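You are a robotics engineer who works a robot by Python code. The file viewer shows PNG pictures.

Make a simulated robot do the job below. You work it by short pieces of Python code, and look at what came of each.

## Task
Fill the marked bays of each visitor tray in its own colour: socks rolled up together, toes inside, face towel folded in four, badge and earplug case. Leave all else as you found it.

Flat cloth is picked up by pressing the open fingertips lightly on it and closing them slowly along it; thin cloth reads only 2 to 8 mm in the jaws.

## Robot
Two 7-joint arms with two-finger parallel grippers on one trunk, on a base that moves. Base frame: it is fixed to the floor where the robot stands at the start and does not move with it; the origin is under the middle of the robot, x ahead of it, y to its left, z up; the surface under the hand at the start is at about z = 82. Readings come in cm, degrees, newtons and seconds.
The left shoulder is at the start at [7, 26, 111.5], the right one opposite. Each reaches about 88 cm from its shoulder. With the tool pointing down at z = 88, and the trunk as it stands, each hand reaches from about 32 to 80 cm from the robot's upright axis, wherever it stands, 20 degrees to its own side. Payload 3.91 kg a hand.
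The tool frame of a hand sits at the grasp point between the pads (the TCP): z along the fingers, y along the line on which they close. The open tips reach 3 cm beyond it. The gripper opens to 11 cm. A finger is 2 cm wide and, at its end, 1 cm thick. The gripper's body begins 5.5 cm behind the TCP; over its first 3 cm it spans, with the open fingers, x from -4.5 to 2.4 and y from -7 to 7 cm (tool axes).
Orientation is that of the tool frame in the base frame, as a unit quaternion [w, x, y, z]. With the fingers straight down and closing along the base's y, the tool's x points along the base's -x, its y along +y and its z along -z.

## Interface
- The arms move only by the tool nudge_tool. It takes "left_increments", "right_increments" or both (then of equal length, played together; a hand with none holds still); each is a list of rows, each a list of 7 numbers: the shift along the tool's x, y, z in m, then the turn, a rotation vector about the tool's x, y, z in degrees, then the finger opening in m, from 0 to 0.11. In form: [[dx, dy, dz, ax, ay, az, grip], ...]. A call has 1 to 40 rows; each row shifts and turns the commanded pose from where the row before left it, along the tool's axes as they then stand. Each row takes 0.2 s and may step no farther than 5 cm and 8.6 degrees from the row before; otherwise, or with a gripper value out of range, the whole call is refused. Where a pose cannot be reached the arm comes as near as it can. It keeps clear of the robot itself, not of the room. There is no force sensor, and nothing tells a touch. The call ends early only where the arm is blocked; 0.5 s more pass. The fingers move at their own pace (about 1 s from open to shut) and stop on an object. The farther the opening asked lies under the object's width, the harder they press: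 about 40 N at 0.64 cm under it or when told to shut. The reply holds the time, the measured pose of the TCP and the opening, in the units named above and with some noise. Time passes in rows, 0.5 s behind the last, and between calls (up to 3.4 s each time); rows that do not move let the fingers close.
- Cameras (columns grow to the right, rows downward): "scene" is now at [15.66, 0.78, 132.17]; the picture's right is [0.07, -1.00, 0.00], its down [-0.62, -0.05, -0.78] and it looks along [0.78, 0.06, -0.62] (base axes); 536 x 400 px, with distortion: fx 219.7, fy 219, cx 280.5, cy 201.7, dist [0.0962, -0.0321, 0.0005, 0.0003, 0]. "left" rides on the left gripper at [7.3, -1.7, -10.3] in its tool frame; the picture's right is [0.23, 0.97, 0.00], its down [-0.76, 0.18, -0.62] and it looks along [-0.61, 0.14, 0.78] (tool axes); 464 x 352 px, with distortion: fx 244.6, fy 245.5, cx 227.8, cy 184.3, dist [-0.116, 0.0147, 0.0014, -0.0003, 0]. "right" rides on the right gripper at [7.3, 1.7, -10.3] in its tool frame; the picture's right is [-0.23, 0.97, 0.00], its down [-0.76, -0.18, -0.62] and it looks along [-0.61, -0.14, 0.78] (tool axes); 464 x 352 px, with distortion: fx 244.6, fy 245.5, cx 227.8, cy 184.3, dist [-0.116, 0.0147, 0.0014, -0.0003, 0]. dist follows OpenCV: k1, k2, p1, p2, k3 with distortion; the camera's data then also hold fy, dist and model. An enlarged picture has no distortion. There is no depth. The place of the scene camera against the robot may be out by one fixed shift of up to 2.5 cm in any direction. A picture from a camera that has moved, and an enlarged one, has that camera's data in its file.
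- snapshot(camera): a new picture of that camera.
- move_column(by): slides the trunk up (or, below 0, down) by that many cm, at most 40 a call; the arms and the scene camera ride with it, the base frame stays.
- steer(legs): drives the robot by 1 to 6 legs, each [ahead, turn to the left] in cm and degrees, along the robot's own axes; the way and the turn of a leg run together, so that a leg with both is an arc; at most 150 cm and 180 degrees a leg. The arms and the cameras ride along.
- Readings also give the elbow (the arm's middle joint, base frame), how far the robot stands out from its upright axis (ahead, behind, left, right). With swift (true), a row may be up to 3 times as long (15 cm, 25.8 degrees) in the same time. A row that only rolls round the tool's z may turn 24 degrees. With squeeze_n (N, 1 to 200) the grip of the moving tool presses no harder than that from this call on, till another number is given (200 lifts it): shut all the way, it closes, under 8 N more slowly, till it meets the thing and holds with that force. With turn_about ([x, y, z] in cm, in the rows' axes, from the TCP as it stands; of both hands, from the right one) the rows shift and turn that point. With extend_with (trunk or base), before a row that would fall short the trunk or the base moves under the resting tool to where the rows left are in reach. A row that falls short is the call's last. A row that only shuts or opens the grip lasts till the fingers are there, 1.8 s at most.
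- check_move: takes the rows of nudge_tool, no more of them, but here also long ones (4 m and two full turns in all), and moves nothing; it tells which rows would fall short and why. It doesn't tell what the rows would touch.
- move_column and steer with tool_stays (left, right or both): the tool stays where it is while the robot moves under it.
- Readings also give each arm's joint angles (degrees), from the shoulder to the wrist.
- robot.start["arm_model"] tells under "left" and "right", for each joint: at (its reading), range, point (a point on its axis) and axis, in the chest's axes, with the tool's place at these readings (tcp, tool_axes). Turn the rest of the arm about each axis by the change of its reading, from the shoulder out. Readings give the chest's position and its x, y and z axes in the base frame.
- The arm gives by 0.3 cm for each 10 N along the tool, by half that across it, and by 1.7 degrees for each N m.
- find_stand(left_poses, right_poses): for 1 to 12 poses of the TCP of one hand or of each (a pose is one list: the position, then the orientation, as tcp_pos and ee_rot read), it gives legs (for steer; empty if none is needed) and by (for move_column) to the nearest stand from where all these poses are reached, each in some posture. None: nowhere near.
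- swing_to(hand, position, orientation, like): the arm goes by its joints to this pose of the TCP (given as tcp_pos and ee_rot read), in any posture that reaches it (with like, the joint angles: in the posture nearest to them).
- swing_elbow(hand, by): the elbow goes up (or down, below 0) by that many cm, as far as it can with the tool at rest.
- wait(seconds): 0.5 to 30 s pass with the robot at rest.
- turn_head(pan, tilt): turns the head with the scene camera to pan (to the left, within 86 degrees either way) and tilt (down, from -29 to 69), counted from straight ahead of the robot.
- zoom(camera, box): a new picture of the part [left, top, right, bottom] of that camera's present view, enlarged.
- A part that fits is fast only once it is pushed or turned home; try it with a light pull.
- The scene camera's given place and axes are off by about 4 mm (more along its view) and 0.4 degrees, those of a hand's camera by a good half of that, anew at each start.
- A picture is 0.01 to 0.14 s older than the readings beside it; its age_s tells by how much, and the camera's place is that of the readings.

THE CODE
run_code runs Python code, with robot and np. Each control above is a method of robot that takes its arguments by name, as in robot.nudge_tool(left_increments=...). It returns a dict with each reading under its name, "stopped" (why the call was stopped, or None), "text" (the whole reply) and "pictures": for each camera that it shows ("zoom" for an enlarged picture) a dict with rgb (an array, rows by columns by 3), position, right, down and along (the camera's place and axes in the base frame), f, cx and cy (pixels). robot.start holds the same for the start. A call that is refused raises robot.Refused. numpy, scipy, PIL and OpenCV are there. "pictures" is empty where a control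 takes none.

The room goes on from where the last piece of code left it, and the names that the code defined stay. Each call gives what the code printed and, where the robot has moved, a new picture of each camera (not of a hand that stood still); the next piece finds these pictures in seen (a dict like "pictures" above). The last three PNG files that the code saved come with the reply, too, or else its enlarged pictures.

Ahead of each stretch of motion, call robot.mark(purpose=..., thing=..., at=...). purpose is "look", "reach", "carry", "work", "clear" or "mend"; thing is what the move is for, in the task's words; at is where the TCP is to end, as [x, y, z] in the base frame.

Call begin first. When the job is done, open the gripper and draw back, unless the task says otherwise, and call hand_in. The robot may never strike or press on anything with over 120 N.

Request:
begin()

```text
The code runs in /workdir/runs/start0.
clock: 0.0
left_tcp_pos: [56.81, 27.71, 107.62]
left_ee_rot: [0.0, 0.0, 1.0, 0.0]
left_opening: 11.01
left_joint angles: [129.8, 24.9, -121.2, 82.4, -83.6, 36.7, 139.5]
left_elbow: [35.24, 39.5, 133.09]
right_tcp_pos: [57.85, -25.76, 107.12]
right_ee_rot: [0.0, -0.001, 1.0, 0.0]
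right_opening: 10.99
right_joint angles: [128.1, 22.1, -120.3, 79.5, -83.6, 36.7, 139.9]
right_elbow: [36.35, -37.64, 132.4]
trunk travel left (down, up): [-62.5, 31.5]
robot x, y, heading: [0.32, 0.14, 0.1]
stands out: [63.2, 28.4, 47.9, 46.1]
chest position: [0.12, 0.07, 111.46]
chest axes: [[1.0, 0.0, -0.0002], [0.0, 1.0, 0.0], [0.0002, 0.0, 1.0]]
head pan, tilt: [4.2, 38.4]
at 0 s; pictures: scene, right, left
```

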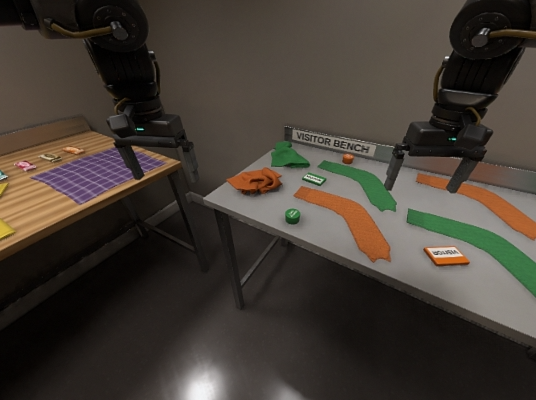

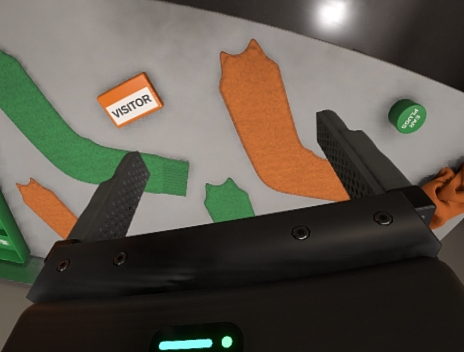

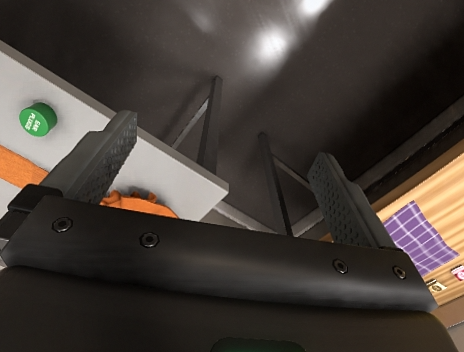

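```python
import json
print(robot.start.keys())
print(robot.start['arm_model'])
print(robot.start['text'])
from PIL import Image
def sv(p,name,scale=1):
    im=Image.fromarray(np.asarray(p['rgb']).astype(np.uint8))
    if scale!=1: im=im.resize((int(im.width*scale),int(im.height*scale)),Image.LANCZOS)
    im.save(name)
for k,p in robot.start['pictures'].items():
    print(k,{a:b for a,b in p.items() if a!='rgb'})
robot.mark(purpose="look",thing="visitor trays",at=[57.85,-25.76,107.12])
r=robot.turn_head(pan=-40,tilt=38)
print(r['text'])
```

```text
dict_keys(['stopped', 'text', 'clock', 'left_tcp_pos', 'left_ee_rot', 'left_opening', 'left_joint angles', 'left_elbow', 'right_tcp_pos', 'right_ee_rot', 'right_opening', 'right_joint angles', 'right_elbow', 'trunk travel left (down, up)', 'robot x, y, heading', 'stands out', 'chest position', 'chest axes', 'head pan, tilt', 'pictures', 'arm_model'])
{'left': {'at': [129.84, 24.95, -121.25, 82.4, -83.65, 36.73, 139.5], 'range': [[-66.0, 170.0], [-23.0, 147.0], [-147.0, 147.0], [2.0, 144.0], [-84.0, 84.0], [-115.0, 115.0], [-172.0, 172.0]], 'point': [[6.98, 18.78, 0.01], [6.98, 26.01, 0.01], [14.88, 30.8, 6.6], [35.21, 39.57, 21.47], [53.25, 24.65, 21.26], [56.77, 27.66, 15.05], [56.77, 27.66, 9.55]], 'axis': [[0.0, -1.0, 0.0], [-0.6407, 0.0, 0.7678], [-0.6961, -0.4218, -0.5809], [0.3798, 0.4704, -0.7966], [-0.6095, -0.5206, -0.598], [-0.6497, 0.7602, 0.0003], [0.0003, -0.0002, 1.0]], 'slides': [False, False, False, False, False, False, False], 'tcp': [56.77, 27.67, -3.95], 'tool_axes': [[-1.0, -0.0002, 0.0003], [-0.0002, 1.0, 0.0002], [-0.0003, 0.0002, -1.0]]}, 'right': {'at': [128.09, 22.13, -120.31, 79.5, -83.65, 36.72, 139.92], 'range': [[-66.0, 170.0], [-23.0, 147.0], [-147.0, 147.0], [2.0, 144.0], [-84.0, 84.0], [-115.0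, 115.0], [-172.0, 172.0]], 'point': [[6.98, -18.78, 0.01], [6.98, -26.02, 0.01], [15.25, -30.29, 6.5], [36.32, -37.79, 21.03], [54.25, -22.73, 20.82], [57.8, -25.72, 14.61], [57.79, -25.72, 9.11]], 'axis': [[0.0, -1.0, 0.0], [0.6171, 0.0, -0.7869], [0.7289, -0.3767, 0.5716], [-0.3832, 0.4675, 0.7966], [0.6133, -0.5162, 0.5979], [0.6441, 0.765, -0.0002], [-0.0002, -0.0002, -1.0]], 'slides': [False, False, False, False, False, False, False], 'tcp': [57.79, -25.72, -4.39], 'tool_axes': [[-1.0, 0.0002, 0.0002], [0.0002, 1.0, -0.0002], [-0.0002, -0.0002, -1.0]]}}
clock: 0.0
left_tcp_pos: [56.81, 27.71, 107.62]
left_ee_rot: [0.0, 0.0, 1.0, 0.0]
left_opening: 11.01
left_joint angles: [129.8, 24.9, -121.2, 82.4, -83.6, 36.7, 139.5]
left_elbow: [35.24, 39.5, 133.09]
right_tcp_pos: [57.85, -25.76, 107.12]
right_ee_rot: [0.0, -0.001, 1.0, 0.0]
right_opening: 10.99
right_joint angles: [128.1, 22.1, -120.3, 79.5, -83.6, 36.7, 139.9]
right_elbow: [36.35, -37.64, 132.4]
trunk travel left (down, up): [-62.5, 31.5]
robot x, y, heading: [0.32, 0.14, 0.1]
stands out: [63.2, 28.4, 47.9, 46.1]
chest position: [0.12, 0.07, 111.46]
chest axes: [[1.0, 0.0, -0.0002], [0.0, 1.0, 0.0], [0.0002, 0.0, 1.0]]
head pan, tilt: [4.2, 38.4]
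scene {'position': array([ 15.66,   0.78, 132.17]), 'right': array([ 0.0729, -0.9973,  0.    ]), 'down': array([-0.6195, -0.0453, -0.7837]), 'along': array([ 0.7816,  0.0571, -0.6212]), 'f': 219.7, 'cx': 280.5, 'cy': 201.7, 'fy': 219.0, 'dist': array([ 0.0962, -0.0321,  0.0005,  0.0003,  0.    ]), 'model': 'radial', 'age_s': 0.123}
right {'position': array([ 50.54, -23.94, 117.48]), 'right': array([ 2.284e-01,  9.736e-01, -2.000e-04]), 'down': array([ 0.7612, -0.1784,  0.6235]), 'along': array([ 0.6069, -0.1426, -0.7819]), 'f': 244.6, 'cx': 227.8, 'cy': 184.3, 'fy': 245.5, 'dist': array([-0.116 ,  0.0147,  0.0014, -0.0003,  0.    ]), 'model': 'radial', 'age_s': 0.107}
left {'position': array([ 49.47,  25.89, 117.84]), 'right': array([-0.2281,  0.9737,  0.0012]), 'down': array([0.762 , 0.1777, 0.6228]), 'along': array([ 0.6061,  0.1429, -0.7824]), 'f': 244.6, 'cx': 227.8, 'cy': 184.3, 'fy': 245.5, 'dist': array([-0.116 ,  0.0147,  0.0014, -0.0003,  0.    ]), 'model': 'radial', 'age_s': 0.113}
clock: 1.5
left_tcp_pos: [56.81, 27.71, 107.62]
left_ee_rot: [0.0, 0.0, 1.0, 0.0]
left_opening: 11.01
left_joint angles: [129.8, 24.9, -121.2, 82.4, -83.6, 36.7, 139.5]
left_elbow: [35.24, 39.5, 133.09]
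right_tcp_pos: [57.86, -25.76, 107.12]
right_ee_rot: [0.0, -0.001, 1.0, 0.0]
right_opening: 10.99
right_joint angles: [128.1, 22.1, -120.3, 79.5, -83.6, 36.7, 139.9]
right_elbow: [36.35, -37.64, 132.4]
trunk travel left (down, up): [-62.5, 31.5]
robot x, y, heading: [0.32, 0.14, 0.1]
stands out: [63.2, 28.4, 47.9, 46.1]
chest position: [0.12, 0.07, 111.46]
chest axes: [[1.0, 0.0, -0.0002], [0.0, 1.0, 0.0], [0.0002, 0.0, 1.0]]
head pan, tilt: [-39.9, 38.0]
at 2 s; pictures: scene
```

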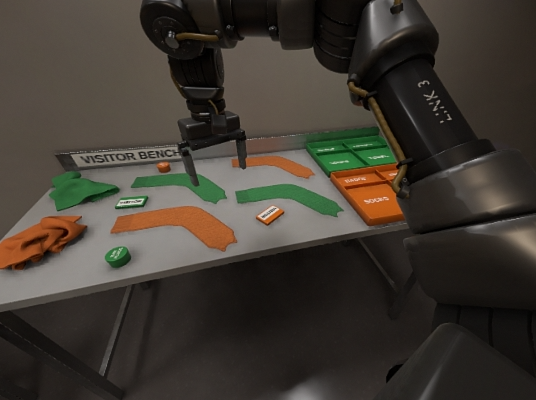

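```python
S0=seen['scene']
print({a:b for a,b in S0.items() if a!='rgb'})
z1=robot.zoom(camera='scene',box=[290,110,430,240])['pictures']['zoom']
z2=robot.zoom(camera='scene',box=[120,120,360,270])['pictures']['zoom']
z3=robot.zoom(camera='scene',box=[0,130,200,310])['pictures']['zoom']
print({a:b for a,b in z1.items() if a!='rgb'}, z1['rgb'].shape)
```

```text
{'position': array([ 13.23,  -6.87, 132.26]), 'right': array([-6.420e-01, -7.667e-01,  1.000e-04]), 'down': array([-0.4717,  0.3948, -0.7884]), 'along': array([ 0.6045, -0.5062, -0.6151]), 'f': 219.7, 'cx': 280.5, 'cy': 201.7, 'fy': 219.0, 'dist': array([ 0.0962, -0.0321,  0.0005,  0.0003,  0.    ]), 'model': 'radial', 'age_s': 0.13}
{'position': array([ 13.23,  -6.87, 132.26]), 'right': array([-6.420e-01, -7.667e-01,  1.000e-04]), 'down': array([-0.4717,  0.3948, -0.7884]), 'along': array([ 0.6045, -0.5062, -0.6151]), 'f': 674.5, 'cx': 32.2, 'cy': 278.0, 'age_s': 0.13} (396, 536, 3)
at 2 s; pictures: 004_zoom.png, 005_zoom.png, 006_zoom.png
```

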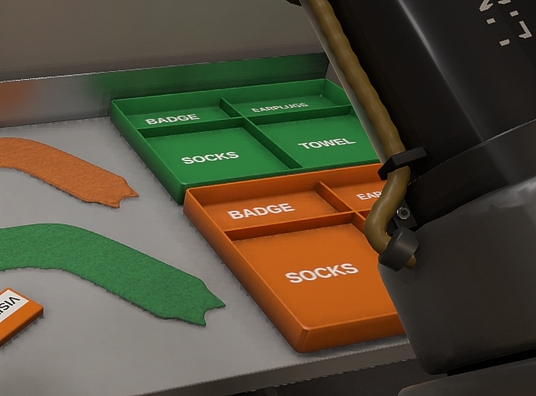

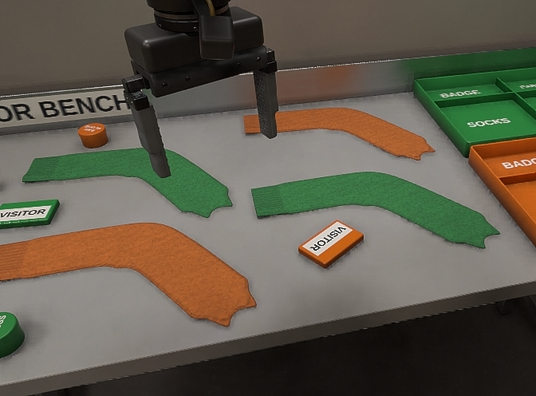

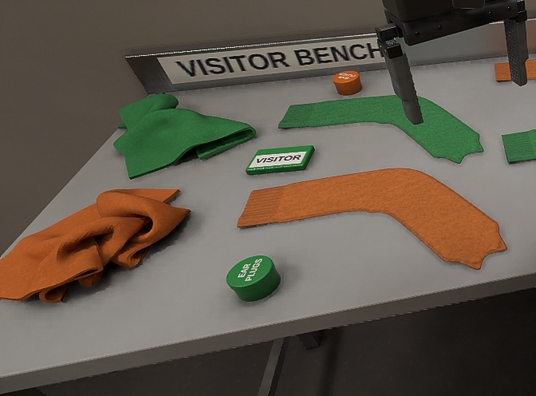

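```python
import cv2
from scipy.spatial.transform import Rotation as Rot
def K(p):
    return np.array([[p['f'],0,p['cx']],[0,p.get('fy',p['f']),p['cy']],[0,0,1.]]), np.array(p.get('dist',np.zeros(5)),float)
def Rc(p): return np.array([p['right'],p['down'],p['along']],float)
def ray(p,uv):
    k,d=K(p)
    uv=np.array(uv,float).reshape(-1,1,2)
    n=cv2.undistortPointsIter(uv,k,d,None,None,(cv2.TERM_CRITERIA_COUNT|cv2.TERM_CRITERIA_EPS,60,1e-9)).reshape(-1,2)
    v=np.c_[n,np.ones(len(n))]@Rc(p)
    return v/np.linalg.norm(v,axis=1,keepdims=True)
def onz(p,uv,z):
    v=ray(p,uv); o=np.array(p['position'],float)
    t=(z-o[2])/v[:,2]
    return np.squeeze(o+v*t[:,None])
def proj(p,P):
    P=np.array(P,float).reshape(-1,3)
    c=(P-np.array(p['position']))@Rc(p).T
    k,d=K(p)
    zz=np.where(c[:,2]>1e-3,c[:,2],np.nan)
    x=c[:,0]/zz;y=c[:,1]/zz
    r2=x*x+y*y
    f=1+d[0]*r2+d[1]*r2*r2+d[4]*r2**3
    xd=x*f+2*d[2]*x*y+d[3]*(r2+2*x*x); yd=y*f+d[2]*(r2+2*y*y)+2*d[3]*x*y
    bad=r2>2.6
    u=k[0,0]*xd+k[0,2]; v=k[1,1]*yd+k[1,2]
    u[bad]=np.nan
    return np.c_[u,v]
def tri(obs):
    A=np.zeros((3,3));b=np.zeros(3)
    for p,uv in obs:
        v=ray(p,uv)[0];o=np.array(p['position'],float)
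        M=np.eye(3)-np.outer(v,v);A+=M;b+=M@o
    X=np.linalg.solve(A,b)
    return X,[round(float(np.linalg.norm(np.cross(X-np.array(p['position']),ray(p,uv)[0]))),2) for p,uv in obs]
def ortho(p,xr,yr,z,s=8,grid=10,T=None):
    # up = +x, left=+y
    H=int((xr[1]-xr[0])*s);W=int((yr[1]-yr[0])*s)
    X=xr[1]-(np.arange(H)+.5)/s; Y=yr[1]-(np.arange(W)+.5)/s
    XX,YY=np.meshgrid(X,Y,indexing='ij')
    P=np.c_[XX.ravel(),YY.ravel(),np.full(XX.size,z)]
    if T is not None: P=T(P)
    uv=np.nan_to_num(proj(p,P),nan=-10).astype(np.float32)
    im=cv2.remap(np.asarray(p['rgb']).astype(np.uint8),uv[:,0].reshape(H,W),uv[:,1].reshape(H,W),cv2.INTER_CUBIC)
    if grid:
        im=drawgrid(im,xr,yr,s,grid)
    return im
def drawgrid(im,xr,yr,s,grid):
    H,W=im.shape[:2]
    ov=im.copy()
    for x in np.arange(np.ceil(xr[0]/grid)*grid,xr[1],grid):
        r_=int((xr[1]-x)*s);cv2.line(ov,(0,r_),(W,r_),(255,255,255),1)
    for y in np.arange(np.ceil(yr[0]/grid)*grid,yr[1],grid):
        c=int((yr[1]-y)*s);cv2.line(ov,(c,0),(c,H),(255,255,255),1)
    im=cv2.addWeighted(ov,.3,im,.7,0)
    for x in np.arange(np.ceil(xr[0]/grid)*grid,xr[1],grid):
        r_=int((xr[1]-x)*s);cv2.putText(im,'%d'%x,(2,r_-2),0,.4,(255,255,0),1)
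    for y in np.arange(np.ceil(yr[0]/grid)*grid,yr[1],grid):
        c=int((yr[1]-y)*s);cv2.putText(im,'%d'%y,(c+2,12),0,.4,(255,255,0),1)
    return im
def save(im,name): Image.fromarray(im).save(name)
P0=robot.start['pictures']
save(ortho(S0,(-10,120),(-120,30),82,s=6),'o1.png')
save(ortho(P0['right'],(-10,120),(-120,30),82,s=6),'o2.png')
print(tri([(P0['scene'],(292,213)),(P0['right'],(408,116)),(P0['left'],(37,121)),(S0,(117,254))]))
print(tri([(P0['right'],(408,116)),(P0['left'],(37,121))]))
print(tri([(P0['scene'],(373,262)),(P0['right'],(253,39))]))
print(tri([(P0['scene'],(390,261)),(P0['right'],(223,51))]))
```

```text
(array([69.98473094,  0.5290252 , 84.39142877]), [0.44, 0.79, 0.31, 0.61])
(array([ 6.99816706e+01, -7.18007902e-02,  8.39520079e+01]), [0.12, 0.12])
(array([ 55.46885274, -21.71203926,  80.867771  ]), [0.09, 0.09])
(array([ 55.94395604, -26.04803809,  81.30414928]), [0.18, 0.18])
at 2 s; pictures: o1.png, o2.png
```

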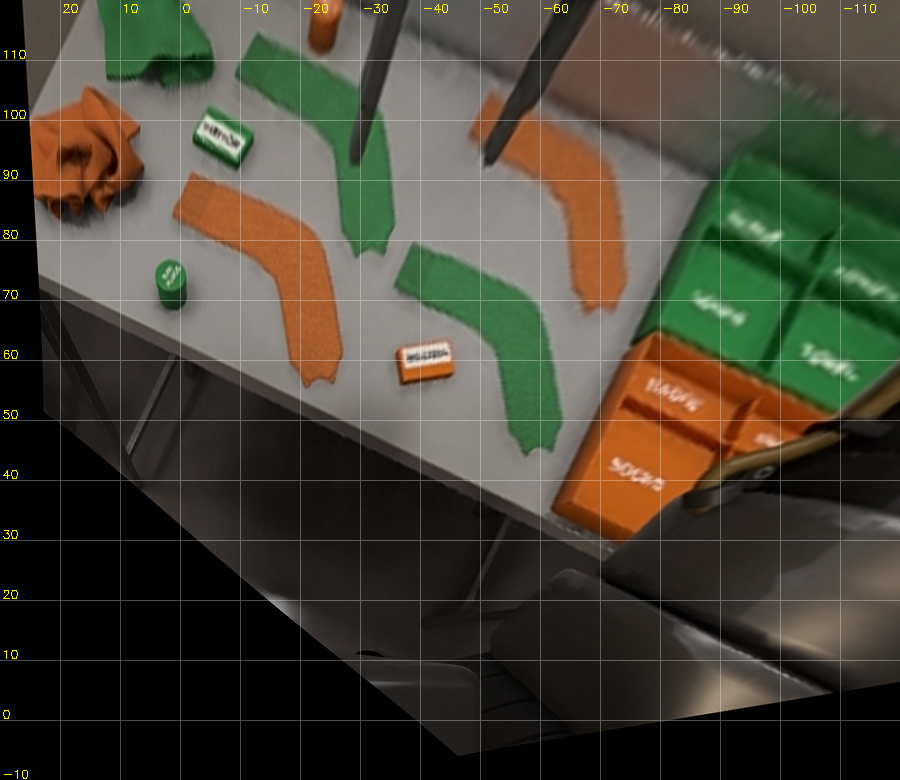

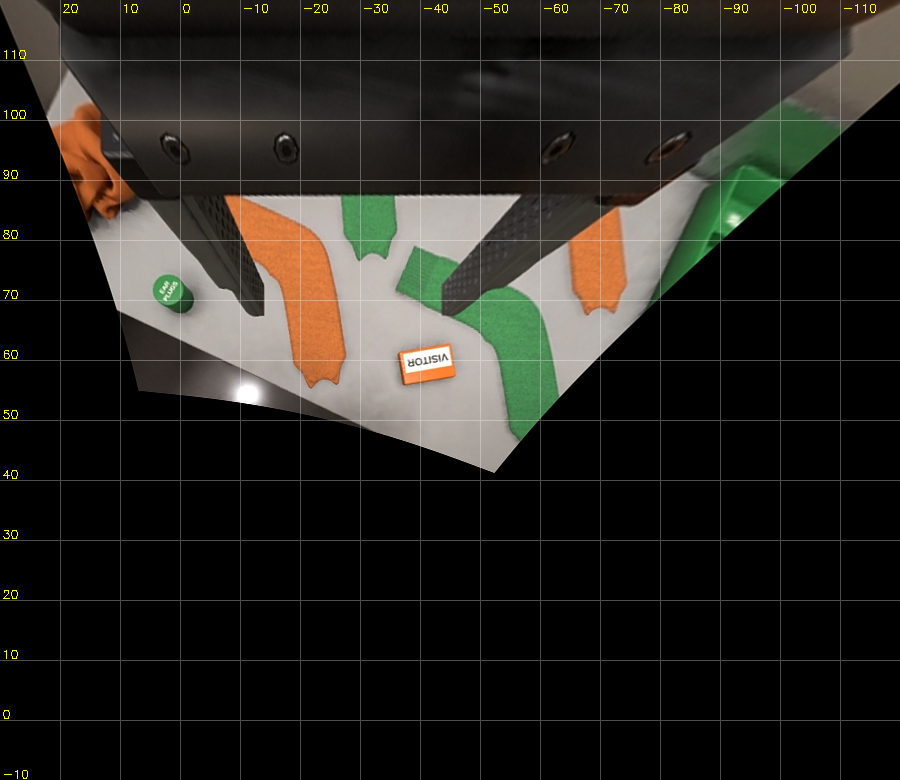

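```python
import time,datetime
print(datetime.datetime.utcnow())
robot.mark(purpose="look",thing="floor before the bench",at=[57.85,-25.76,107.12])
t0=time.time()
r=robot.turn_head(pan=-22,tilt=66)
print(time.time()-t0)
S1=r['pictures']['scene']
sv(S1,'a.png',2)
```

```text
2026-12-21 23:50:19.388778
0.5927848815917969
Traceback (most recent call last):
  File "code4", line 8, in <module>
    S1=r['pictures']['scene']
       ~~~~~~~~~~~~~^^^^^^^^^
KeyError: 'scene'
at 3 s; pictures: scene
```

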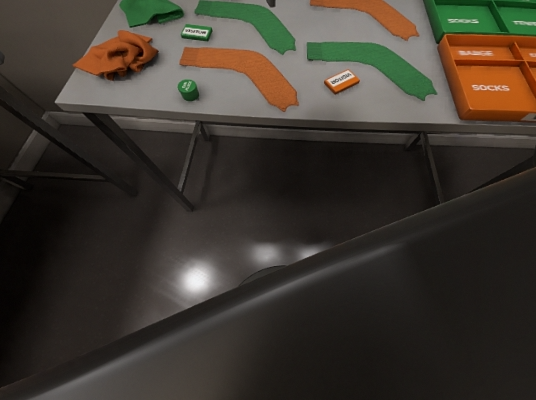

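```python
S1=seen['scene']
sv(S1,'a.png',2)
print({a:b for a,b in S1.items() if a!='rgb'})
print('edge',onz(S1,[(55,103),(250,117),(450,124)],82))
print('legs',onz(S1,[(191,209),(135,193),(442,203)],0))
for z in (10,20,30): print('base',onz(S1,[(265,267),(243,279),(285,265)],z))
zt=robot.zoom(camera='scene',box=[400,0,536,135])['pictures']['zoom']
zl=robot.zoom(camera='scene',box=[50,0,230,135])['pictures']['zoom']
sv(zt,'b.png',1.5);sv(zl,'c.png',1.5)
```

```text
{'position': array([ 11.54,  -2.64, 127.84]), 'right': array([-3.751e-01, -9.270e-01,  1.000e-04]), 'down': array([-0.8464,  0.3425, -0.4078]), 'along': array([ 0.378 , -0.1531, -0.9131]), 'f': 219.7, 'cx': 280.5, 'cy': 201.7, 'fy': 219.0, 'dist': array([ 0.0962, -0.0321,  0.0005,  0.0003,  0.    ]), 'model': 'radial', 'age_s': 0.124}
edge [[ 79.46871278  34.16767432  82.        ]
 [ 57.04682472 -12.1274884   82.        ]
 [ 34.53212759 -58.85350325  82.        ]]
legs [[ 8.06531872e+01  2.91486878e+01  0.00000000e+00]
 [ 1.04283540e+02  5.82803941e+01 -1.42108547e-14]
 [ 2.66825615e+01 -1.15224805e+02  0.00000000e+00]]
base [[ 29.11091605  -1.16191759  10.        ]
 [ 27.91081216  11.00920336  10.        ]
 [ 26.15262698 -11.07391692  10.        ]]
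base [[ 27.61983357  -1.28734889  20.        ]
 [ 26.52157148   9.85092066  20.        ]
 [ 24.91258735 -10.35820775  20.        ]]
base [[26.12875108 -1.41278019 30.        ]
 [25.1323308   8.69263796 30.        ]
 [23.67254772 -9.64249857 30.        ]]
at 3 s; pictures: a.png, b.png, c.png
```

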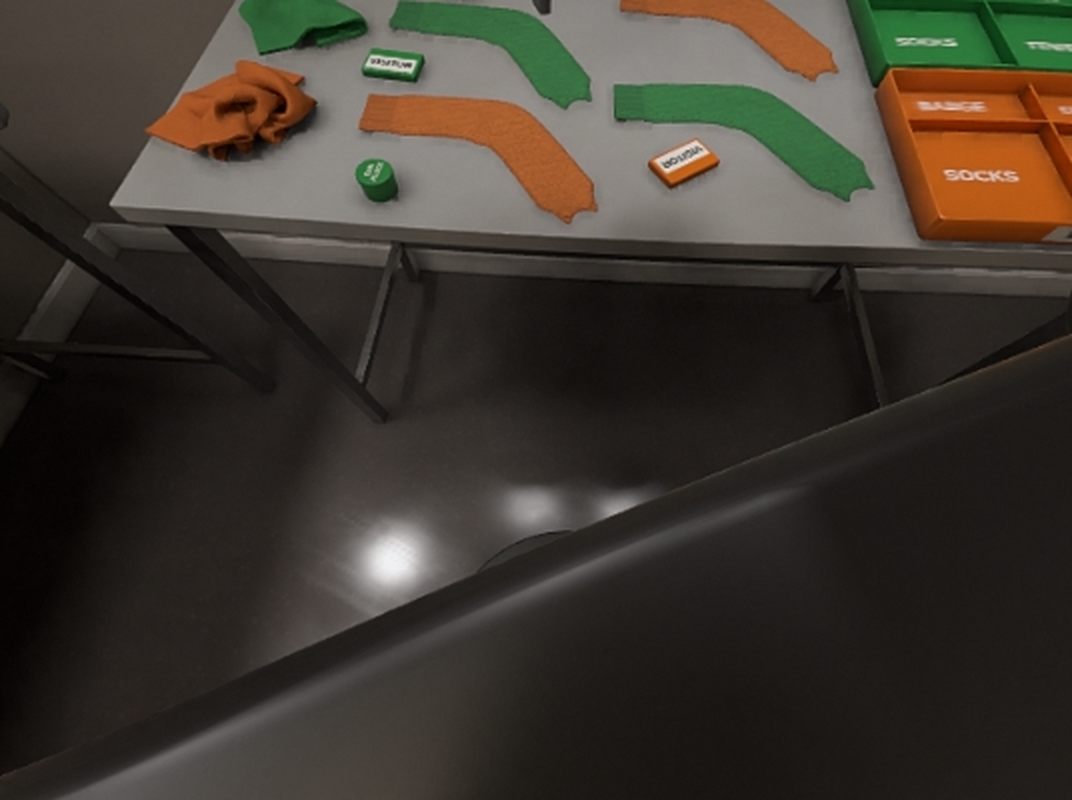

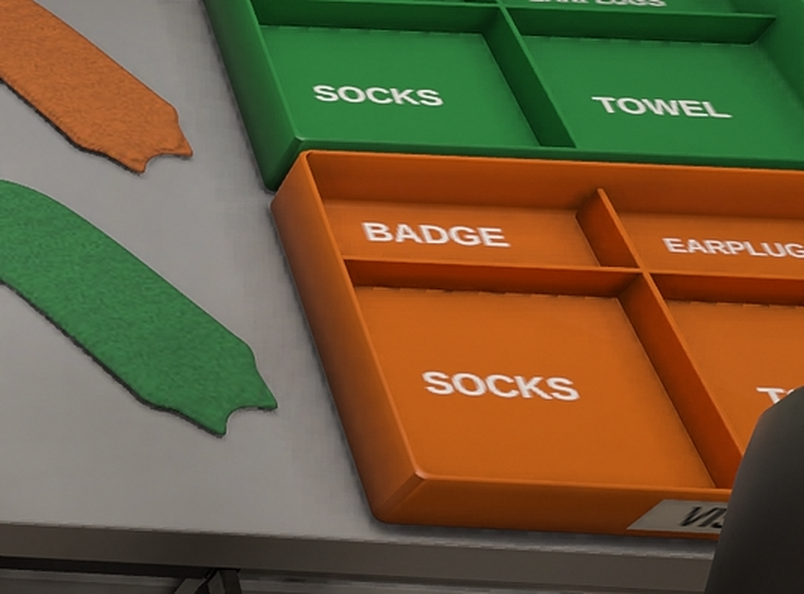

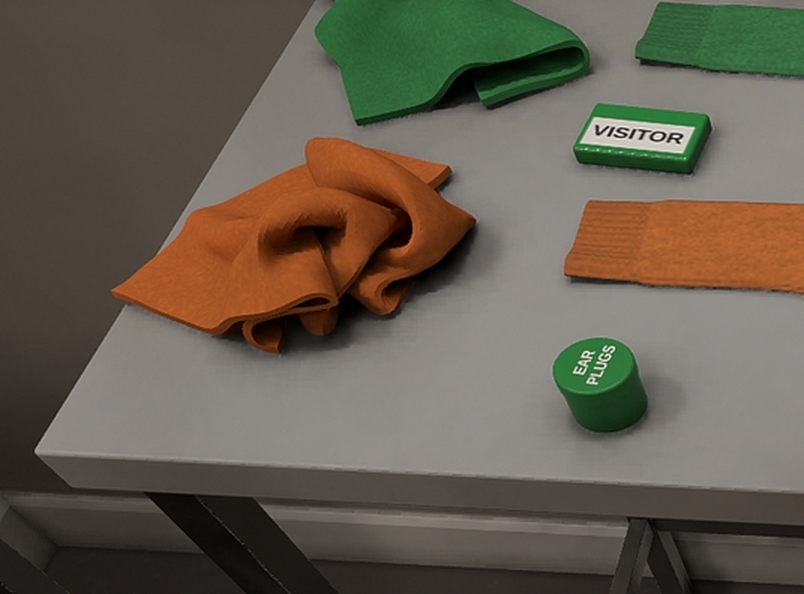

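```python
TH=np.radians(-25.8)
RT=Rot.from_euler('z',TH).as_matrix()
def T2B(P): return np.array(P,float)@RT.T
def B2T(P): return np.array(P,float)@RT
def tp(p):
    q=dict(p)
    for k in ('position','right','down','along'): q[k]=B2T(p[k])
    return q
save(ortho(tp(S1),(50,130),(-90,75),82,s=7),'o1.png')
save(ortho(tp(S0),(50,130),(-90,75),82,s=7),'o2.png')
save(ortho(tp(P0['scene']),(50,130),(-90,75),82,s=7),'o3.png')
AM=robot.start['arm_model']
def fk(h,q,full=False):
    m=AM[h]; R=np.eye(3); t=np.zeros(3); pts=[];axs=[]
    for i in range(7):
        a=np.array(m['axis'][i]);a=a/np.linalg.norm(a);p=np.array(m['point'][i])
        pts.append(R@p+t);axs.append(R@a)
        Ri=Rot.from_rotvec(a*np.radians(q[i]-m['at'][i])).as_matrix()
        t=R@(p-Ri@p)+t; R=R@Ri
    pos=R@np.array(m['tcp'])+t; Rt=R@np.array(m['tool_axes']).T
    if full: return pos,Rt,np.array(pts),np.array(axs)
    return pos,Rt
for h in AM:
    p,R_,pts,ax=fk(h,[0,0,0,0,0,0,0],True);print(h,p.round(1),R_.round(2),pts.round(1),ax.round(2),sep='\n')
```

```text
left
[  7.   26.  -87.8]
[[-1.  0.  0.]
 [ 0.  1. -0.]
 [-0. -0. -1.]]
[[  7.   18.8   0. ]
 [  7.   26.    0. ]
 [  7.   26.  -11.3]
 [ 10.1  26.  -37.8]
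 [  7.   26.  -61. ]
 [  7.   26.  -68.8]
 [  7.   26.  -74.3]]
[[ 0. -1.  0.]
 [ 1.  0.  0.]
 [-0.  0.  1.]
 [ 0. -1. -0.]
 [ 1.  0.  0.]
 [ 0. -1. -0.]
 [-0.  0.  1.]]
right
[  7.  -26.  -87.8]
[[-1.  0.  0.]
 [ 0.  1. -0.]
 [-0. -0. -1.]]
[[  7.  -18.8   0. ]
 [  7.  -26.    0. ]
 [  7.  -26.  -11.3]
 [ 10.1 -26.  -37.8]
 [  7.  -26.  -61. ]
 [  7.  -26.  -68.8]
 [  7.  -26.  -74.3]]
[[ 0. -1.  0.]
 [-1.  0. -0.]
 [ 0. -0. -1.]
 [-0. -1.  0.]
 [-1.  0. -0.]
 [-0. -1.  0.]
 [ 0. -0. -1.]]
at 3 s; pictures: o1.png, o2.png, o3.png
```

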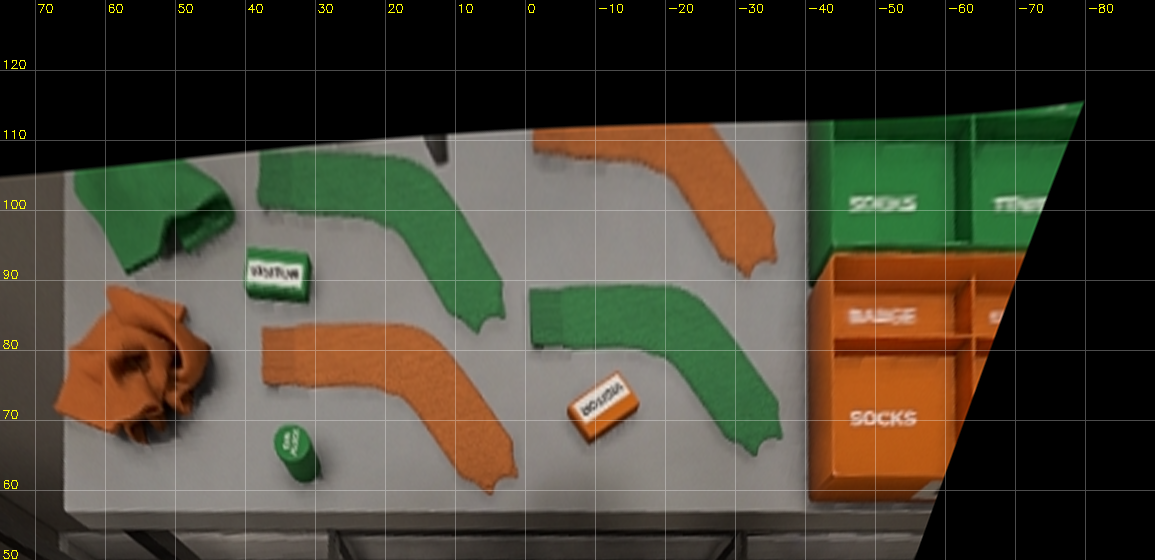

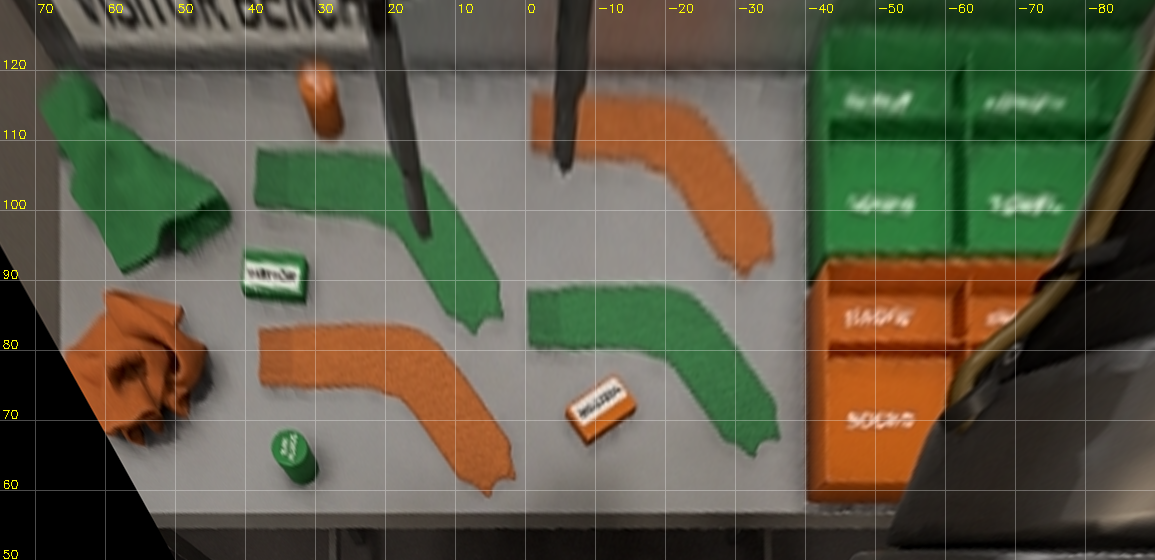

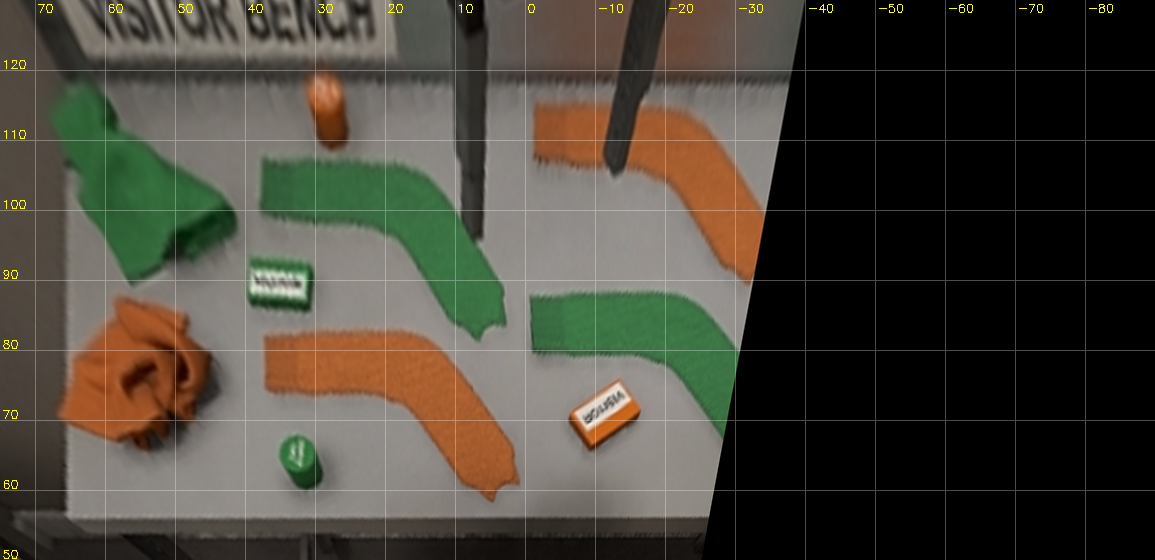

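```python
from scipy.optimize import least_squares
RD=np.diag([-1.,1,-1])
def ori(yaw=0,lean=0,out=0):
    # yaw about z (bench frame); lean>0: fingers point toward +y_tool ; out>0: fingers point toward -x_tool (away from camera)
    return Rot.from_euler('z',yaw,degrees=True).as_matrix()@Rot.from_euler('x',lean,degrees=True).as_matrix()@Rot.from_euler('y',-out,degrees=True).as_matrix()@RD
print(ori(0,30,0)[:,2],ori(0,0,30)[:,2])
def ik(h,pos,R,q0,it=80):
    lo,hi=np.array(AM[h]['range']).T; lo=lo+1;hi=hi-1
    q=np.clip(np.array(q0,float),lo,hi)
    for k in range(it):
        p,Rt,pts,ax=fk(h,q,True)
        e=np.r_[pos-p,20*Rot.from_matrix(R@Rt.T).as_rotvec()]
        if np.linalg.norm(e)<0.02: break
        J=np.vstack([np.cross(ax,p-pts).T,20*ax.T])
        free=np.ones(7,bool)
        for _ in range(4):
            Jf=J*free
            dq=np.degrees(Jf.T@np.linalg.solve(Jf@Jf.T+4*np.eye(6),e))
            bad=((q>=hi-1e-6)&(dq>0))|((q<=lo+1e-6)&(dq<0))
            if not bad.any(): break
            free&=~bad
        m=np.abs(dq).max()
        if m>12: dq*=12/m
        q=np.clip(q+dq,lo,hi)
    return q,np.linalg.norm(e),pts
def rel(stand,P,R):
    u,v,hd,zc=stand
    Rb=Rot.from_euler('z',hd,degrees=True).as_matrix()
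    return Rb.T@(np.array(P,float)-[u,v,zc]),Rb.T@R
def test(h,stand,poses,q0=None,verbose=True):
    q=np.array(AM[h]['at'] if q0 is None else q0);res=[]
    for P,R in poses:
        p,Rr=rel(stand,P,R)
        p0,R0=fk(h,q);rv=Rot.from_matrix(Rr@R0.T).as_rotvec()
        for s in (.25,.5,.75,1):
            q,e,pts=ik(h,p0+(p-p0)*s,Rot.from_rotvec(rv*s).as_matrix()@R0,q,it=25 if s<1 else 80)
        res.append(e)
        if verbose: print(h,np.round(P,0),'err %.2f'%e,q.round(0),'elbow',pts[3].round(0))
    return np.round(res,1)
def flips(toe):
    t=np.array(toe,float);d=np.array([.82,.57,0]);g=np.array([0,1.,0]);heel=t+22*d
    return [(t+[0,0,85],ori(-55,30)),(t+11*d+[0,0,87],ori(-55,-35)),(t+6*d+[0,0,85],ori(-55,35)),(t+20*d+[0,0,88],ori(-55,-40)),(t+14*d+[0,0,85],ori(-50,35)),(heel+8*g+[0,0,88],ori(-5,-40)),(heel+[0,0,85],ori(-10,35)),(heel+15*g+[0,0,88],ori(0,-40)),(heel+8*g+[0,0,85],ori(0,35)),(heel+22*g+[0,0,88],ori(0,-40))]
for zc in (111.5,122,132):
  for st in [(28,0,0,zc),(28,-10,0,zc),(28,0,15,zc)]:
    print(st,'green R',test('right',st,flips((66,-33,0)),verbose=False),'\n     orange R',test('right',st,flips((61,4,0)),verbose=False),'\n     orange L',test('left',st,flips((61,4,0)),verbose=False))
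```

```text
[ 0.         0.5       -0.8660254] [ 0.5        0.        -0.8660254]
(28, 0, 0, 111.5) green R [ 2.5 14.3  3.1 18.6  6.  19.6  0.6 23.4  5.2 27.7] 
     orange R [ 2.1 18.5  0.  19.   0.  17.7  3.5 21.5 10.1 26.7] 
     orange L [3.7 0.  2.5 0.  0.  0.  0.3 0.  0.8 0. ]
(28, -10, 0, 111.5) green R [ 6.7  9.1  7.8  8.6  6.5  5.   0.   8.   0.  11.5] 
     orange R [ 1.2 18.8  0.  22.5  0.4 24.1  0.  28.4  4.8 33.7] 
     orange L [3.8 0.  2.7 0.  0.  0.  0.  0.  0.  0. ]
(28, 0, 15, 111.5) green R [ 3.  11.   5.1  9.   5.1  1.8  0.   0.7  0.   1.4] 
     orange R [ 3.6 20.5  0.9  8.6 19.6 14.2 11.6 18.9  7.  19.6] 
     orange L [4.2 0.  2.4 0.  0.  0.  0.8 0.  0.  0. ]
(28, 0, 0, 122) green R [1.5 6.9 0.8 5.9 0.1 0.8 0.  3.5 0.  6.8] 
     orange R [ 0.  12.5  0.  14.7  0.  15.9  0.  22.3  0.  26.8] 
     orange L [3.3 0.  2.2 0.  0.  0.  0.  0.  0.4 0. ]
(28, -10, 0, 122) green R [ 2.6  8.4  2.6  7.9  1.6  5.2  0.   8.2  0.  11.7] 
     orange R [ 0.  14.6  0.  19.8  0.  23.1  0.  28.7  5.6 32.3] 
     orange L [4.2 0.  2.9 0.  0.  0.  0.  0.  0.  0. ]
(28, 0, 15, 122) green R [ 0.  20.8  0.  16.6  2.9 15.   2.1 18.4  4.1 22.3] 
     orange R [ 0.   8.  23.2  3.2 18.2 15.  10.7 19.4  0.  19.8] 
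     orange L [5.6 0.  3.  0.  0.  0.  1.2 0.  0.  0. ]
(28, 0, 0, 132) green R [0.  4.6 0.  4.6 0.  1.7 0.  4.2 0.  7.4] 
     orange R [ 0.   7.1  0.  12.4  0.  15.9  0.  20.2  0.9 25. ] 
     orange L [1.8 0.  0.7 0.  0.  0.  0.  0.  0.  0. ]
(28, -10, 0, 132) green R [0.  6.1 0.  6.9 0.  6.  0.  8.8 0.  7.9] 
     orange R [ 0.  12.5  0.  19.2  0.  22.7  1.3 27.1  7.4 32. ] 
     orange L [2.3 0.  1.2 0.  0.  0.  0.  0.  0.  0. ]
(28, 0, 15, 132) green R [0.  7.5 0.  4.7 0.  0.5 0.  0.  0.  2.1] 
     orange R [ 0.   1.2  3.3  3.1  0.   8.9  0.  13.6  0.  18.5] 
     orange L [3.3 0.  2.1 0.6 0.  0.  1.4 0.  0.  0. ]
at 3 s; pictures: none, as the robot has not moved
```

```python
from scipy.spatial.transform import Slerp
def q2R(q): return Rot.from_quat([q[1],q[2],q[3],q[0]]).as_matrix()
def R2q(R):
    x,y,z,w=Rot.from_matrix(R).as_quat();return [w,x,y,z]
ST={'r':r}
def meas(h,r=None):
    r=r or ST['r']
    return B2T(r[h+'_tcp_pos']),RT.T@q2R(r[h+'_ee_rot']),r[h+'_opening']
def stand_now():
    r=ST['r'];x,y,hd=r['robot x, y, heading'];p=B2T([x,y,0]);c=B2T(r['chest position'])
    return (round(c[0],2),round(c[1],2),round(hd+25.8,2),round(c[2],2))
def rows_from(start,poses):
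    p0,R0=start[0],start[1];rows=[]
    for p,R,g in poses:
        d=R0.T@(np.array(p)-p0)/100;a=np.degrees(Rot.from_matrix(R0.T@R).as_rotvec())
        rows.append([float(x) for x in (*d,*a,min(max(g,0),11)/100)]);p0,R0=np.array(p,float),R
    return rows
def virt(stand,P,R):
    p,Rr=rel(stand,P,R);u,v,hd,zc=stand_now()
    Rb=Rot.from_euler('z',hd,degrees=True).as_matrix()
    return Rb@p+[u,v,zc],Rb@Rr
def chk(stand,L=None,Rr=None):
    kw={}
    for h,ps in (('left',L),('right',Rr)):
        if ps: kw[h+'_increments']=rows_from(meas(h),[(*virt(stand,P,R),5) for P,R in ps])
    c=robot.check_move(**kw)
    return c
print(stand_now())
c=chk((34,0,-22,111.5),L=[([100,5,100],ori(0)),([112,-4,85],ori(0))],Rr=[([90,-31,100],ori(-55)),([95,-30,85],ori(-55))])
print(c)
c=chk((24,0,0,111.5),L=[([79,35,100],ori(0)),([79,35,85],ori(0))],Rr=[([64,7,100],ori(-55)),([64,7,85],ori(-55))])
print(c['text'])
c=chk((28,0,0,132),L=flips((61,4,0)))
print(c['text'])
```

```text
(np.float64(0.08), np.float64(0.12), 25.9, np.float64(111.46))
{'stopped': None, 'text': 'left hand would fall short: row 2 (row 2: joint 3 at its end (1 is at the shoulder); short by 3.6 cm and 0.0 degrees; another posture of the arm reaches the last pose; with extend_with the robot looks for a place from which the rows are in reach)\nright hand would fall short: row 2 (row 2: joint 3, 7 at its end (1 is at the shoulder); short by 0.6 cm and 0.0 degrees; another posture of the arm reaches the last pose; with extend_with the robot looks for a place from which the rows are in reach)', 'left hand would fall short': 'row 2 (row 2: joint 3 at its end (1 is at the shoulder); short by 3.6 cm and 0.0 degrees; another posture of the arm reaches the last pose; with extend_with the robot looks for a place from which the rows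 are in reach)', 'right hand would fall short': 'row 2 (row 2: joint 3, 7 at its end (1 is at the shoulder); short by 0.6 cm and 0.0 degrees; another posture of the arm reaches the last pose; with extend_with the robot looks for a place from which the rows are in reach)', 'pictures': {}}
right hand would fall short: row 1, 2 (row 1: joint 5, 7 at its end (1 is at the shoulder); short by 28.7 cm and 41.0 degrees; another posture of the arm reaches the last pose; with extend_with the robot looks for a place from which the rows are in reach)
left hand would fall short: row 1 (row 1: joint 5, 7 at its end (1 is at the shoulder); short by 22.5 cm and 26.0 degrees; another posture of the arm reaches the last pose; with extend_with the robot looks for a place from which the rows are in reach)
at 3 s; pictures: scene
```

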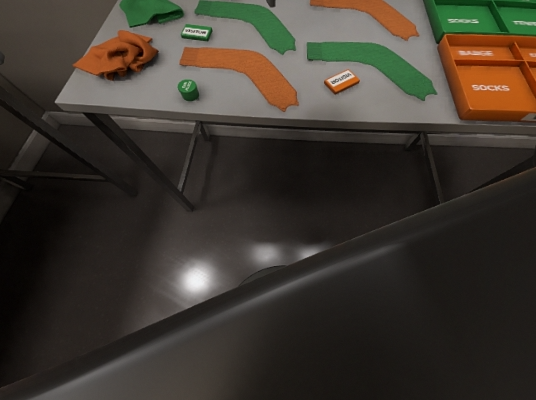

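```python
rng=np.random.default_rng(0)
def allik(h,stand,P,R,n=40):
    lo,hi=np.array(AM[h]['range']).T
    p,Rr=rel(stand,P,R);out=[]
    for i in range(n):
        q0=lo+(hi-lo)*rng.random(7)
        q,e,pts=ik(h,p,Rr,q0,it=50)
        if e<0.1: out.append(np.r_[q,pts[3]])
    out=np.array(out)
    if len(out): out=out[np.argsort(out[:,2])]
    return out
np.set_printoptions(suppress=True,linewidth=160)
for zc in (111.5,130):
  for P in ([40,26,85],[60,26,85],[72,26,85],[50,-5,85]):
    o=allik('left',(0,0,0,zc),P,ori(0))
    print(zc,P);print(o[::max(1,len(o)//7)].round(0))
```

```text
111.5 [40, 26, 85]
[]
111.5 [60, 26, 85]
[[ 103.   26. -118.   81.  -70.   15.  145.   42.   40.    7.]
 [  99.   27. -108.   79.  -78.   10.  142.   42.   41.    4.]
 [  97.   27. -105.   78.  -80.    9.  141.   42.   41.    4.]
 [  97.   27. -104.   78.  -81.    8.  141.   42.   41.    3.]
 [  96.   28. -101.   77.  -82.    7.  140.   42.   41.    3.]
 [  95.   28. -101.   77.  -83.    6.  140.   42.   41.    3.]
 [  95.   28. -101.   77.  -83.    6.  140.   42.   41.    3.]
 [  95.   28. -101.   77.  -83.    6.  140.   42.   41.    3.]
 [ 110.  -22.  133.   84.   57.   22. -151.   41.   14.   10.]]
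111.5 [72, 26, 85]
[[  62.    0.   -6.   47.   16. -110.  -12.   42.   26.  -15.]
 [  62.    0.   -6.   47.   16. -110.  -12.   42.   26.  -15.]
 [  62.    0.   -4.   47.   10. -110.   -8.   42.   26.  -15.]
 [  62.    0.   -3.   48.    9. -110.   -7.   42.   26.  -15.]
 [  62.    0.   -3.   48.    9. -110.   -7.   42.   26.  -15.]
 [  62.   -0.    2.   48.   -6. -110.    5.   42.   26.  -15.]
 [  62.   -0.    3.   48.   -8. -110.    7.   42.   26.  -15.]
 [  63.   -0.    6.   47.  -17. -110.   13.   42.   26.  -15.]
 [  74.    5.    8.   20.  -60.  -98.   53.   44.   30.   -7.]
 [  73.    4.   11.   23.  -58. -101.   51.   44.   29.   -8.]]
111.5 [50, -5, 85]
[[ 122.  -22. -145.   88.  -23.   31. -156.   38.   10.   16.]
 [ 115.  -16. -132.   86.  -41.   27. -165.   40.   13.   13.]
 [ 113.  -14. -129.   86.  -46.   26. -168.   41.   14.   13.]
 [ 111.  -13. -124.   85.  -53.   23. -171.   42.   15.   11.]
 [ 111.  -13. -124.   85.  -53.   23. -171.   42.   15.   11.]
 [ 111.  -13. -124.   85.  -53.   23. -171.   42.   15.   11.]]
130 [40, 26, 85]
[[  84.   35. -125.  114.  -55.  -20.  165.   39.   46.   -5.]
 [  61.   41.  -87.  112.  -82.  -27.  159.   34.   48.  -15.]
 [  61.   41.  -87.  112.  -82.  -27.  159.   34.   48.  -15.]
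 [  60.   41.  -87.  112.  -83.  -27.  159.   34.   48.  -15.]
 [  60.   41.  -87.  112.  -83.  -27.  159.   34.   48.  -15.]
 [  60.   41.  -87.  112.  -83.  -27.  159.   34.   48.  -15.]
 [  60.   41.  -87.  112.  -83.  -27.  159.   34.   48.  -15.]
 [  60.   41.  -87.  112.  -83.  -27.  159.   34.   48.  -15.]
 [  60.   41.  -87.  112.  -83.  -27.  159.   34.   48.  -15.]]
130 [60, 26, 85]
[[  80.   21. -114.   63.  -61.    4.  135.   43.   37.   -7.]
 [  73.   23.  -96.   59.  -71.   -7.  126.   41.   38.  -11.]
 [  72.   23.  -92.   58.  -73.   -9.  124.   41.   38.  -11.]
 [  68.   23.  -82.   56.  -78.  -16.  120.   41.   38.  -13.]
 [  64.   22.  -69.   53.  -83.  -26.  115.   40.   37.  -15.]
 [  64.   22.  -69.   53.  -83.  -26.  115.   40.   37.  -15.]
 [  42.    1.  -24.   53.   83. -107.  -65.   34.   26.  -26.]
 [  39.    3.  -23.   59.   72. -107.  -54.   33.   26.  -27.]
 [  32.    1.   -7.   72.   21. -105.  -14.   30.   27.  -30.]
 [  40.   -2.   23.   58.  -75. -107.   57.   33.   26.  -27.]
 [  42.   -2.   24.   54.  -82. -107.   64.   34.   26.  -26.]
 [  63.  -22.   68.   53.   83.  -26. -115.   40.   15.  -15.]]
130 [72, 26, 85]
[]
130 [50, -5, 85]
[[  92.  -22. -146.   70.  -35.   18. -169.   41.   10.   -2.]
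 [  91.  -21. -145.   70.  -37.   17. -171.   42.   11.   -2.]
 [  80.  -13. -118.   63.  -63.    2.  169.   42.   15.   -8.]
 [  67.  -11.  -88.   54.  -81.  -23.  152.   41.   16.  -14.]
 [  37.  -22.  -52.   53.   83. -107.  -29.   29.   10.  -26.]
 [  28.  -17.  -39.   72.   22. -105.   20.   26.   13.  -30.]
 [  26.  -18.  -31.   73.   -1. -104.   37.   25.   13.  -31.]]
at 3 s; pictures: none, as the robot has not moved
```

```python
def rodr(a,t):
    Kx=np.array([[0,-a[2],a[1]],[a[2],0,-a[0]],[-a[1],a[0],0]])
    return np.eye(3)+np.sin(t)*Kx+(1-np.cos(t))*Kx@Kx
AMN={h:dict(ax=[np.array(a)/np.linalg.norm(a) for a in AM[h]['axis']],pt=np.array(AM[h]['point']),at=np.array(AM[h]['at']),tcp=np.array(AM[h]['tcp']),ta=np.array(AM[h]['tool_axes']).T) for h in AM}
def fk(h,q,full=False):
    m=AMN[h]; R=np.eye(3); t=np.zeros(3); pts=np.zeros((7,3));axs=np.zeros((7,3))
    dq=np.radians(np.array(q)-m['at'])
    for i in range(7):
        a=m['ax'][i];p=m['pt'][i]
        pts[i]=R@p+t;axs[i]=R@a
        Ri=rodr(a,dq[i]); t=R@(p-Ri@p)+t; R=R@Ri
    pos=R@m['tcp']+t; Rt=R@m['ta']
    if full: return pos,Rt,pts,axs
    return pos,Rt
def test2(h,stand,poses,q0=None):
    q=np.array(AM[h]['at'] if q0 is None else q0);res=[];qs=[]
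    for P,R in poses:
        p,Rr=rel(stand,P,R)
        p0,R0=fk(h,q);rv=Rot.from_matrix(Rr@R0.T).as_rotvec()
        for s in (.33,.66,1):
            q,e,pts=ik(h,p0+(p-p0)*s,Rot.from_rotvec(rv*s).as_matrix()@R0,q,it=6 if s<1 else 25)
        res.append(e);qs.append(q)
    return np.array(res),np.array(qs)
t0=time.time();out=[]
F=flips((61,4,0))
for zc in (111.5,120,128):
  for u in (14,21,28):
    for v in (-10,0,10):
      for hd in (-20,0,20):
        e,qs=test2('left',(u,v,hd,zc),F)
        out.append((e.sum(),u,v,hd,zc,e.round(1)))
out.sort(key=lambda x:x[0])
for o in out[:25]: print(o)
print(time.time()-t0)
```

```text
(np.float64(0.05883839649817253), 21, 0, 0, 120, array([0., 0., 0., 0., 0., 0., 0., 0., 0., 0.]))
(np.float64(0.06104807685155453), 21, 0, 0, 128, array([0., 0., 0., 0., 0., 0., 0., 0., 0., 0.]))
(np.float64(0.08179926359587711), 14, 10, -20, 128, array([0., 0., 0., 0., 0., 0., 0., 0., 0., 0.]))
(np.float64(0.08625537615930447), 14, 10, -20, 120, array([0., 0., 0., 0., 0., 0., 0., 0., 0., 0.]))
(np.float64(0.09552008620278522), 14, 10, -20, 111.5, array([0., 0., 0., 0., 0., 0., 0., 0., 0., 0.]))
(np.float64(0.1318958820637828), 21, 0, 0, 111.5, array([0.1, 0. , 0. , 0. , 0. , 0. , 0. , 0. , 0. , 0. ]))
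(np.float64(0.1895634499332265), 14, 0, -20, 128, array([0.1, 0. , 0. , 0. , 0. , 0. , 0. , 0. , 0. , 0. ]))
(np.float64(0.5667333834758667), 21, -10, 0, 128, array([0. , 0. , 0. , 0.5, 0. , 0. , 0. , 0. , 0. , 0. ]))
(np.float64(0.6163018945046645), 14, -10, -20, 128, array([0.4, 0. , 0. , 0.1, 0. , 0. , 0. , 0. , 0. , 0. ]))
(np.float64(0.7843478596941028), 21, -10, 0, 111.5, array([0.6, 0. , 0. , 0.1, 0. , 0. , 0. , 0. , 0. , 0. ]))
(np.float64(0.7886787212157822), 21, -10, 0, 120, array([0.7, 0. , 0. , 0. , 0. , 0. , 0. , 0. , 0. , 0. ]))
(np.float64(1.0726299501454013), 28, -10, 20, 111.5, array([0.5, 0. , 0. , 0.5, 0. , 0. , 0. , 0. , 0. , 0. ]))
(np.float64(1.162698548462247), 14, 0, -20, 120, array([1.1, 0. , 0. , 0. , 0. , 0. , 0. , 0. , 0. , 0. ]))
(np.float64(1.3816072406864042), 14, 0, -20, 111.5, array([1.3, 0. , 0. , 0. , 0. , 0. , 0. , 0. , 0. , 0. ]))
(np.float64(1.5176621679731759), 14, -10, -20, 120, array([1.4, 0. , 0. , 0. , 0. , 0. , 0. , 0. , 0. , 0. ]))
(np.float64(2.1776498356852296), 14, 0, 0, 111.5, array([0. , 0. , 0. , 2.1, 0. , 0. , 0. , 0. , 0. , 0. ]))
(np.float64(2.191812046657535), 28, -10, 20, 120, array([1.3, 0. , 0. , 0.9, 0. , 0. , 0. , 0. , 0. , 0. ]))
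(np.float64(2.6980995534140635), 14, 0, 0, 120, array([0. , 0. , 0. , 2.5, 0. , 0. , 0.1, 0. , 0. , 0. ]))
(np.float64(2.7595696824586193), 14, -10, -20, 111.5, array([1.7, 0. , 0. , 0.5, 0. , 0. , 0. , 0. , 0. , 0.5]))
(np.float64(2.9719630419705134), 28, -10, 20, 128, array([0.9, 0. , 0. , 2. , 0. , 0. , 0. , 0. , 0. , 0. ]))
(np.float64(3.4001861884494824), 21, 10, -20, 128, array([1.7, 0. , 1. , 0. , 0. , 0. , 0. , 0. , 0.6, 0. ]))
(np.float64(3.484507904327259), 14, 0, 0, 128, array([0. , 0. , 0. , 3.4, 0. , 0. , 0. , 0. , 0. , 0. ]))
(np.float64(3.8704161732353475), 28, 0, 0, 128, array([2.5, 0. , 1.4, 0. , 0. , 0. , 0. , 0. , 0. , 0. ]))
(np.float64(3.902966825135741), 14, -10, 0, 111.5, array([0. , 0. , 0. , 3.7, 0. , 0. , 0. , 0. , 0. , 0.2]))
(np.float64(4.404426220202286), 14, -10, 0, 120, array([0. , 0. , 0. , 3.8, 0. , 0. , 0. , 0. , 0. , 0.6]))
4.485663414001465
at 3 s; pictures: none, as the robot has not moved
```

```python
for zc in (111.5,120):
  for st in [(34,0,-22),(38,0,-22),(38,-3,-15),(40,-3,-10),(36,-5,-15)]:
    c=chk((*st,zc),L=[([95,5,100],ori(0)),([112,-4,85],ori(0))],Rr=[([90,-31,105],ori(40)),([92,-31,100],ori(90)),([95,-30,85],ori(125))])
    print(zc,st,c['text'][:400])
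  for st in [(21,0,0),(24,0,0),(21,0,-8),(21,3,0)]:
    c=chk((*st,zc),L=[([79,35,100],ori(0)),([79,35,85],ori(0))],Rr=[([80,-20,105],ori(60)),([70,-5,100],ori(125)),([64,7,100],ori(125)),([64,7,85],ori(125))])
    print(zc,st,c['text'][:400])
c=chk((21,0,0,120),L=[([75,15,100],ori(-40,15))]+flips((61,4,0)))
print(c['text'])
```

```text
Traceback (most recent call last):
  File "code11", line 4, in <module>
    c=chk((*st,zc),L=[([95,5,100],ori(0)),([112,-4,85],ori(0))],Rr=[([90,-31,105],ori(40)),([92,-31,100],ori(90)),([95,-30,85],ori(125))])
  File "code8", line 27, in chk
    c=robot.check_move(**kw)
Refused: give rows for one hand, or as many for the one as for the other
at 3 s; pictures: none, as the robot has not moved
```

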